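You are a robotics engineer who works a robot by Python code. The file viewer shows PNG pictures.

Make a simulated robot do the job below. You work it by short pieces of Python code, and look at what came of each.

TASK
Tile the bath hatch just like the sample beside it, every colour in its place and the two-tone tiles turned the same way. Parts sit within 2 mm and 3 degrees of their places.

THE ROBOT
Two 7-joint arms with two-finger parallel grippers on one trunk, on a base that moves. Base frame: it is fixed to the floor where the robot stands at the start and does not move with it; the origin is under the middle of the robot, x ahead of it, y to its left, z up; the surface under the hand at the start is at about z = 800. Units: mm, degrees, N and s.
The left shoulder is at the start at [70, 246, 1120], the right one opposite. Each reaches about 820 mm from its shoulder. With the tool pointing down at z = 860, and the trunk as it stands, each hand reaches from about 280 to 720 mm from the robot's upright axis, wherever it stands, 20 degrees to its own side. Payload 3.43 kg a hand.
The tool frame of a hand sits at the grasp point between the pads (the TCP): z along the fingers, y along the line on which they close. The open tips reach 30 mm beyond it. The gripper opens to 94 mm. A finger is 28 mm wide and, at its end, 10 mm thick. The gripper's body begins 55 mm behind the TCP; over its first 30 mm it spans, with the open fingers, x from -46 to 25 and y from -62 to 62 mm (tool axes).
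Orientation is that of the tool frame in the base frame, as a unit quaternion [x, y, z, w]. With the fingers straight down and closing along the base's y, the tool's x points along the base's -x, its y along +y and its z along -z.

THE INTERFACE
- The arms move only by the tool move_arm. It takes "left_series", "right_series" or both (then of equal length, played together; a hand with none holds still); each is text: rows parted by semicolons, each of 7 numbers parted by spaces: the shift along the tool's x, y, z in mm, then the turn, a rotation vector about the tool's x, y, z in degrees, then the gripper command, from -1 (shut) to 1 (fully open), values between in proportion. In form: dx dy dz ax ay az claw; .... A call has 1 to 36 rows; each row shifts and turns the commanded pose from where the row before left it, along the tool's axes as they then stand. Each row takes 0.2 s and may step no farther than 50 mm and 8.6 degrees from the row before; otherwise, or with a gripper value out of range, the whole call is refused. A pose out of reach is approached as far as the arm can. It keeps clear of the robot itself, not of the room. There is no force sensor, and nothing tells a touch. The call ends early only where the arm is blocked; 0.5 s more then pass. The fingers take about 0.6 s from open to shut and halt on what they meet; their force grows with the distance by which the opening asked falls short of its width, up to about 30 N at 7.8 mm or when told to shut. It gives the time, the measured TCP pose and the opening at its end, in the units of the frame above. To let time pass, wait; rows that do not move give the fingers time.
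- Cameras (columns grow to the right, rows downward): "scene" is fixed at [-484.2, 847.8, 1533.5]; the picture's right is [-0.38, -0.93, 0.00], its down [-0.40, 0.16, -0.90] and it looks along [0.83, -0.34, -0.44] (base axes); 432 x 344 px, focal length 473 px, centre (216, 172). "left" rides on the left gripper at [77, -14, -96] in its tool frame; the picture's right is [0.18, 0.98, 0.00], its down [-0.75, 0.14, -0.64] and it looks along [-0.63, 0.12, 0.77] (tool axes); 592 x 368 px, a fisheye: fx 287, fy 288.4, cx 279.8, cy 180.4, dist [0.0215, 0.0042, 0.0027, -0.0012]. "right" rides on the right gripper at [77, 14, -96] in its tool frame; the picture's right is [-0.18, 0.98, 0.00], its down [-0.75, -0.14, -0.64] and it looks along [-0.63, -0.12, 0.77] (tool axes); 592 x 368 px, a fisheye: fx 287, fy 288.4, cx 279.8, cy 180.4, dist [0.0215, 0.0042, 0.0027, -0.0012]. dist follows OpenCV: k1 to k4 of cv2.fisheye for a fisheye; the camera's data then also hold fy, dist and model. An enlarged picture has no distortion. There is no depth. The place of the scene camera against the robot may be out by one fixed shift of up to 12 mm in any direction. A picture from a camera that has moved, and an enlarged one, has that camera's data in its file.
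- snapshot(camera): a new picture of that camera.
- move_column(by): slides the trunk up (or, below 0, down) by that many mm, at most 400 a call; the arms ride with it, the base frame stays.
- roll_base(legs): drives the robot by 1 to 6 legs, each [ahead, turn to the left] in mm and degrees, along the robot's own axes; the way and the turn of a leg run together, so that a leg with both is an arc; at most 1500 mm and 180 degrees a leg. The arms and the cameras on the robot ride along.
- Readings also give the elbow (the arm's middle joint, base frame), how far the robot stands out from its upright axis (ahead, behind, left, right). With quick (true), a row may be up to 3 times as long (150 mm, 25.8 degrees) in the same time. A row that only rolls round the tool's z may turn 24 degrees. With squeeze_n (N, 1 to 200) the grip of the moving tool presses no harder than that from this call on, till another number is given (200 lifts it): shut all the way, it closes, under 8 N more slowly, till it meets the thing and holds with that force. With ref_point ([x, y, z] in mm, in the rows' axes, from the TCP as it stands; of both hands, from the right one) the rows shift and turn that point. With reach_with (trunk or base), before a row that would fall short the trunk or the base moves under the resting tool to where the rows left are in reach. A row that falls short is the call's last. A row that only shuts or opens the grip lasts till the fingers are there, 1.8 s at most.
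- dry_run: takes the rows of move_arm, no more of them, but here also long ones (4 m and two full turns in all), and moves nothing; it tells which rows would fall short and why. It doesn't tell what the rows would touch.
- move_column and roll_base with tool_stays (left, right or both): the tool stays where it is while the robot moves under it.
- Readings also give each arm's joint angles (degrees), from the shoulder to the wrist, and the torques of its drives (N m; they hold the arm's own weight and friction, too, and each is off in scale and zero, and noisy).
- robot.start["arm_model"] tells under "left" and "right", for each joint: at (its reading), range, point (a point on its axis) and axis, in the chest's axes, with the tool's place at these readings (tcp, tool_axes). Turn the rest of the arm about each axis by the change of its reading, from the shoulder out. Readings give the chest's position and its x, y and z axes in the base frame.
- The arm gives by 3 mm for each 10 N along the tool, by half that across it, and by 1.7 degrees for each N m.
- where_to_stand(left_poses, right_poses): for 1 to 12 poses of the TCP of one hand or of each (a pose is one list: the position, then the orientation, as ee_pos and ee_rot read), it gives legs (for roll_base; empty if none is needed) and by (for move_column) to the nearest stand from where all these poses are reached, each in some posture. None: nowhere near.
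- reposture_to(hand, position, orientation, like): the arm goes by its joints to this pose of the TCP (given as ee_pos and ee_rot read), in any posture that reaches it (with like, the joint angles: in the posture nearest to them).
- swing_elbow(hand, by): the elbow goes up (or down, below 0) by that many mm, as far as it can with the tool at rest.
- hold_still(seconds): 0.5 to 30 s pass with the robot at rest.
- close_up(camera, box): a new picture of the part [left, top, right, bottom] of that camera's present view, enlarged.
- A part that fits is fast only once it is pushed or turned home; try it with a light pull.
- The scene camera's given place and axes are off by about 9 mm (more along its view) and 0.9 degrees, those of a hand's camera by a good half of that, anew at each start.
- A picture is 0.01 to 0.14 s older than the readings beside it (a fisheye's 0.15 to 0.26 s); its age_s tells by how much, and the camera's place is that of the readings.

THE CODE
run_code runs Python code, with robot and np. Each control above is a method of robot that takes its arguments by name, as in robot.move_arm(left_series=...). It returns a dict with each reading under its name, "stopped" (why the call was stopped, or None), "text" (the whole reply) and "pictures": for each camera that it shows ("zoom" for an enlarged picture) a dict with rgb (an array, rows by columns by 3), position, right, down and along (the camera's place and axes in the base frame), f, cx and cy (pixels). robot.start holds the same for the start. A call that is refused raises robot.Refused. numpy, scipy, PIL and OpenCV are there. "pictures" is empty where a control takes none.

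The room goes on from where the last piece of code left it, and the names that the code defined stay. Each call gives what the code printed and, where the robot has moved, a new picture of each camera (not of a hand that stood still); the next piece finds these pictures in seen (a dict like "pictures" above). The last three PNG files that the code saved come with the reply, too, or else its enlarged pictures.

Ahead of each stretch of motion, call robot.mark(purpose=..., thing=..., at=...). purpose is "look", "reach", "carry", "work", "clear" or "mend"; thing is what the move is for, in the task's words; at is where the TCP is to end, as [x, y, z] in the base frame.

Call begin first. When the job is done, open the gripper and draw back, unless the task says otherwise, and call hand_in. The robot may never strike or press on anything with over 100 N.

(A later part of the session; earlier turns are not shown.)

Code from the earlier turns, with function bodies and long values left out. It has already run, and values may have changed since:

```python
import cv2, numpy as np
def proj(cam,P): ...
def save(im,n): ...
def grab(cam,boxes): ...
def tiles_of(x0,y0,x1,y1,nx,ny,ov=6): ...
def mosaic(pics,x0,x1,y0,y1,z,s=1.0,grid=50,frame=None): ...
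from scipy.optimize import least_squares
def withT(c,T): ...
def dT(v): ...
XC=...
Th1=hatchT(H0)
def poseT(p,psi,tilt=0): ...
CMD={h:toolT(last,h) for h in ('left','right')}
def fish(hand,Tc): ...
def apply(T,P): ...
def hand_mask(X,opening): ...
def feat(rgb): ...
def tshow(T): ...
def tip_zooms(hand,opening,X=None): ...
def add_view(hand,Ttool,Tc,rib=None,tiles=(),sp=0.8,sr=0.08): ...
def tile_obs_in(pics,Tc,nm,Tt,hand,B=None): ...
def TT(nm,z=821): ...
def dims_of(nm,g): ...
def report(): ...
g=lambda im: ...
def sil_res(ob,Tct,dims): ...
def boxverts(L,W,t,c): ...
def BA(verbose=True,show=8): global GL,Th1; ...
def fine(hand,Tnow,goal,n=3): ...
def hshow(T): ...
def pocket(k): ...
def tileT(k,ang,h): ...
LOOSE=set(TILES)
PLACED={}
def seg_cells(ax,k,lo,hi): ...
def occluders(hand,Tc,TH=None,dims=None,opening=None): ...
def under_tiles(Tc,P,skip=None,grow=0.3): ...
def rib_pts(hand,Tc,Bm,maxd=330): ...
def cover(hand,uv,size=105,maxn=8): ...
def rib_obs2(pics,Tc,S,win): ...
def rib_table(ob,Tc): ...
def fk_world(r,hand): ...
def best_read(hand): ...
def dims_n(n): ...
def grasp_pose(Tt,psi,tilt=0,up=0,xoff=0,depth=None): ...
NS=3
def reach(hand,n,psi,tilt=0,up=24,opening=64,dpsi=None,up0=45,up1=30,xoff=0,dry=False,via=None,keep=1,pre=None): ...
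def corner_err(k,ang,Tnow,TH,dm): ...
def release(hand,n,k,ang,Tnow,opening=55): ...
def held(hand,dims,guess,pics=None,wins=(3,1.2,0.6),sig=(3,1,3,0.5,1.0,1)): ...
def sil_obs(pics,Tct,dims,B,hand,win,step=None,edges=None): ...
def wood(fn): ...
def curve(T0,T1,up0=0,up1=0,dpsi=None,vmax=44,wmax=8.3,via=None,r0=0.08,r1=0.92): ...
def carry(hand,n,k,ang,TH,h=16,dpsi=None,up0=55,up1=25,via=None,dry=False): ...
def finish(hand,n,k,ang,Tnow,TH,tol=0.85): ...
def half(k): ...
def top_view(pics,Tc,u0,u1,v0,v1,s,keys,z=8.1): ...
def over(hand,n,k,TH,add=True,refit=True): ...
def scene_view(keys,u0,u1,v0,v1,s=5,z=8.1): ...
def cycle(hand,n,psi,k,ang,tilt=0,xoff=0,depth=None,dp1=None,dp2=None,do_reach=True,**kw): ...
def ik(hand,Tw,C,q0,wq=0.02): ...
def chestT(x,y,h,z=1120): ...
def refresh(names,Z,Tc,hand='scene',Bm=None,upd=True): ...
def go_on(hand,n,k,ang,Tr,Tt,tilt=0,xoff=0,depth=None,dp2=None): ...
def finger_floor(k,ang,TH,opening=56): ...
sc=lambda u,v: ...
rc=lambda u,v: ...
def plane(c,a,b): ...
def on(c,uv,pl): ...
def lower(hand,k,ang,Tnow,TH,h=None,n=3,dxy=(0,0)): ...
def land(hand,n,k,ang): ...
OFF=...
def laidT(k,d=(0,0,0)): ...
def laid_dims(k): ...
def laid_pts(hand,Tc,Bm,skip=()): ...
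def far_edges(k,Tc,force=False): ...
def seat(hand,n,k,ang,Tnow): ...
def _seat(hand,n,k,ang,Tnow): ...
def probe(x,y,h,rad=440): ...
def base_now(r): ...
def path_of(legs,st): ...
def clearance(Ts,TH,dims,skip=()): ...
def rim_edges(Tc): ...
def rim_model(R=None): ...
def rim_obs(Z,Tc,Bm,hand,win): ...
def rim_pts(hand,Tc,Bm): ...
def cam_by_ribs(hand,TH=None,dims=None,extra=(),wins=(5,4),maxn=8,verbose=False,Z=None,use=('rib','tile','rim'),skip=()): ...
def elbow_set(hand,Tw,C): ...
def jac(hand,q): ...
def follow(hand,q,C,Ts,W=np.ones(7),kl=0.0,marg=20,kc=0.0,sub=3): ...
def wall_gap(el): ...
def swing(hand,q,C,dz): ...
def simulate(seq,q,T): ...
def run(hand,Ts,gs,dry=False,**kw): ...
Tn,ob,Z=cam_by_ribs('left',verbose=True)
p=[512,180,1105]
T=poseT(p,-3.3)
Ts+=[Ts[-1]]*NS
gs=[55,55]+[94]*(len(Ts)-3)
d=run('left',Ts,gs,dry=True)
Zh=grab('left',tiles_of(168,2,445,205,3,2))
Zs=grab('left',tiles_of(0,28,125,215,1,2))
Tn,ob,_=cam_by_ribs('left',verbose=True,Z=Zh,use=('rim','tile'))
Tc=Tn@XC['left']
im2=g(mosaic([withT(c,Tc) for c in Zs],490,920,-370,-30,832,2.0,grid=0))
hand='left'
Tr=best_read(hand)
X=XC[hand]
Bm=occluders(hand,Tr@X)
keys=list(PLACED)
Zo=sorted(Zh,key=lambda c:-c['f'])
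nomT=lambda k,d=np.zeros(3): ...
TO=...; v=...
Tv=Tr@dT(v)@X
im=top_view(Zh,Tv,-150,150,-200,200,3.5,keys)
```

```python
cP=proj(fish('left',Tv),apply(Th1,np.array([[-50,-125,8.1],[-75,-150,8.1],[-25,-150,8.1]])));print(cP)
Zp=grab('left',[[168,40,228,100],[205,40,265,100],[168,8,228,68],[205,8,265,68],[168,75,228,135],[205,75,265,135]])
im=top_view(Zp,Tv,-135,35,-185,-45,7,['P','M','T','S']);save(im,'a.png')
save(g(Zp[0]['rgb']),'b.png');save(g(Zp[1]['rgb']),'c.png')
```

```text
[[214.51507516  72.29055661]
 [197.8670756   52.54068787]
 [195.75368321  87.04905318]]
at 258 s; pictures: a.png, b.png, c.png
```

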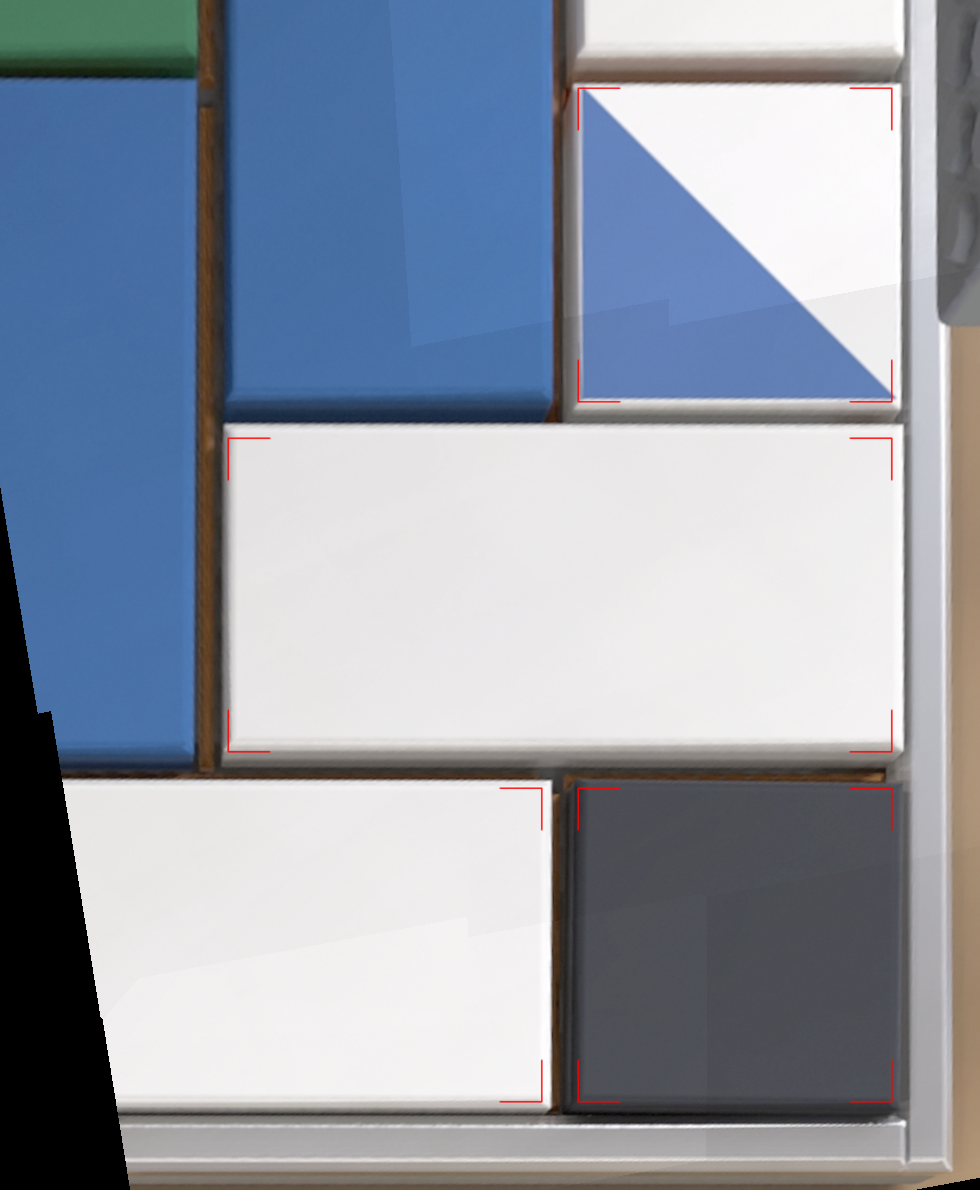

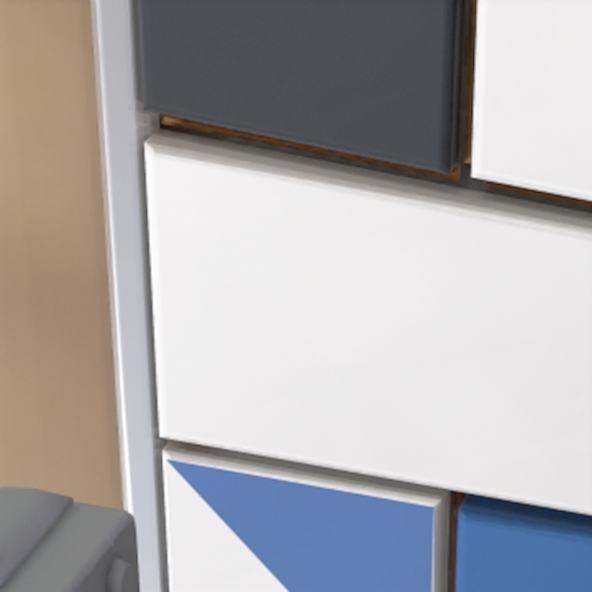

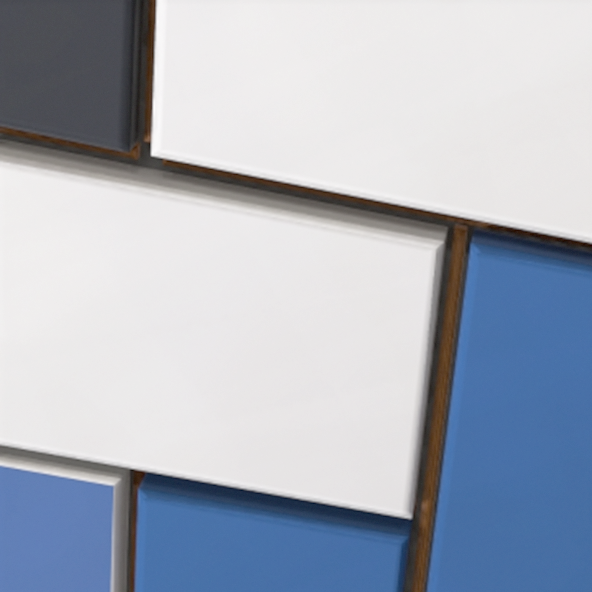

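```python
for k in 'PSMT': print(k,pocket(k),(np.linalg.inv(Th1)@laidT(k))[:3,3].round(2),laid_dims(k))
print(apply(np.linalg.inv(Th1),Tv[:3,3]))
```

```text
P (array([ -50., -125.]), True) [ -50.71 -126.07    8.1 ] (96.95, 46.95, 9.6, 1.1)
S (array([-100.,  -75.]), True) [-99.9 -76.    8.1] (96.95, 46.95, 9.6, 1.1)
M (array([   0., -150.]), False) [  -0.5 -150.4    8.1] (46.95, 46.95, 9.6, 1.1)
T (array([-100., -150.]), False) [ -99.75 -149.92    8.1 ] (46.95, 46.95, 9.6, 1.1)
[-179.8294628   -58.5424698   381.61615389]
at 258 s; pictures: none, as the robot has not moved
```

```python
print(len(Z),[ (round(c['f']),np.round(c['position'],1).tolist()) for c in Z[:2]])
Zc=sorted(Z,key=lambda c:-c['f']);T0=poseT([554.7,228.9,864.9],-3.21,-0.23)@dT(np.array([0.69,1.22,1.51,-0.02,0.1,-0.02]));Bc=hand_mask(XC['left'],55);w=np.zeros(6)
for win in (2.5,1.5,1.0,0.7):
    Tw=T0@dT(w)@X;TO2={}
    for k in 'JQKNTSOLI':
        o=sil_obs(Zc,np.linalg.inv(Tw)@laidT(k),laid_dims(k),Bc,hand,win,step=3,edges=far_edges(k,Tw))
        if len(o)>=4: TO2[k]=o
    def f(x):
        Ci=np.linalg.inv(T0@dT(x)@X);R=[x[:3]/2,x[3:]/0.2]
        for k,o in TO2.items(): R.append(np.arctan(sil_res(o,Ci@laidT(k),laid_dims(k))/(win*.5))*(win*.5)/(0.25*np.sqrt(len(o)/3)))
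        return np.concatenate(R)
    w=least_squares(f,w).x;print(win,w.round(2))
Tw=T0@dT(w)@X;print('camera in hatch frame',apply(np.linalg.inv(Th1),Tw[:3,3]).round(1))
im=top_view(Zc,Tw,-135,35,-185,-45,7,['P','M','T','S']);save(im,'a.png')
```

```text
9 [(739, [476.8, 220.1, 961.1]), (946, [476.8, 220.1, 961.1])]
2.5 [-0.67  0.26 -0.14 -0.12  0.07 -0.03]
1.5 [-0.68  0.27 -0.21 -0.13  0.13 -0.02]
1.0 [-0.72  0.24 -0.29 -0.14  0.19 -0.02]
0.7 [-0.7   0.22 -0.22 -0.16  0.15 -0.01]
camera in hatch frame [-144.4   -7.8  135.4]
at 258 s; pictures: a.png
```

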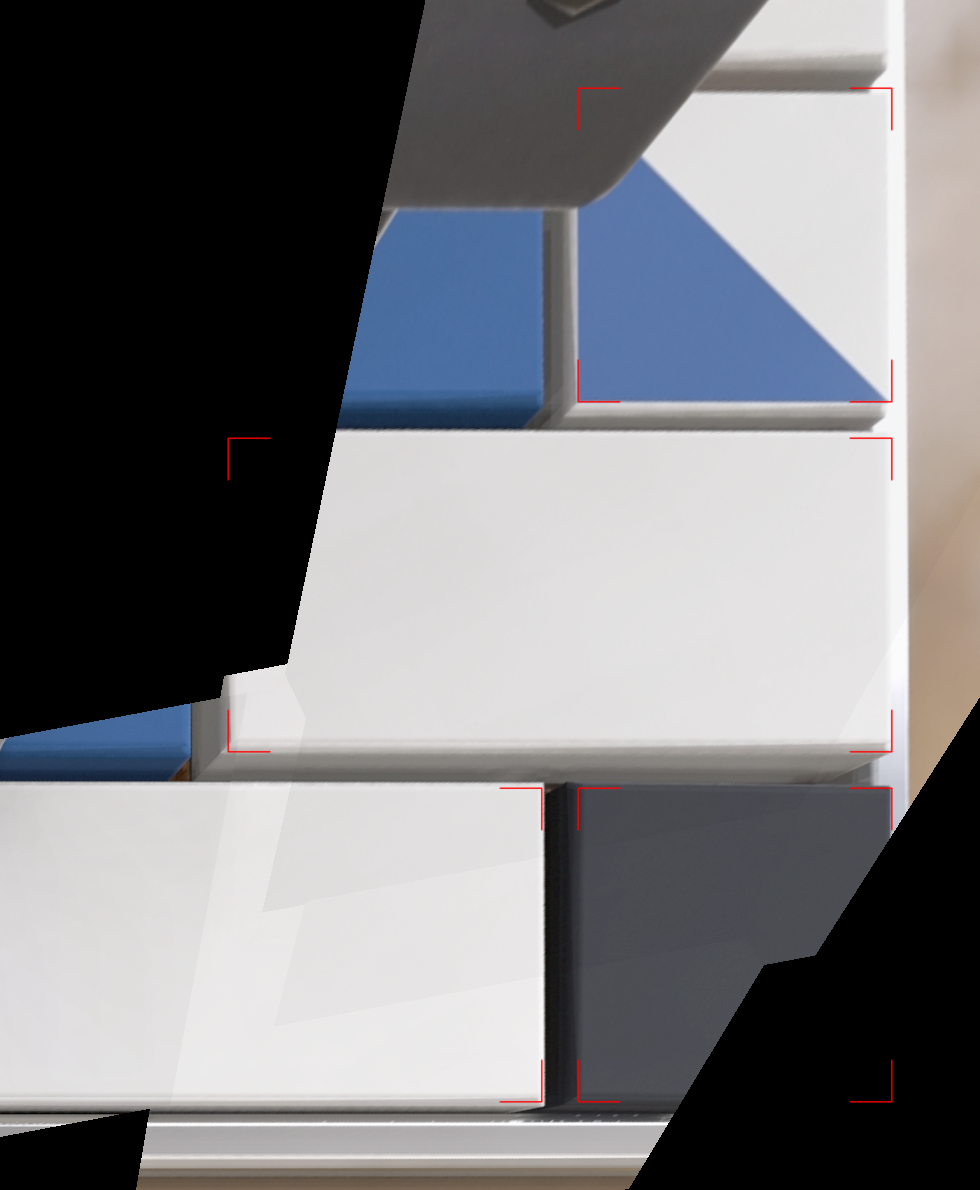

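Request:
hand_in()

```text
Handed in.
```

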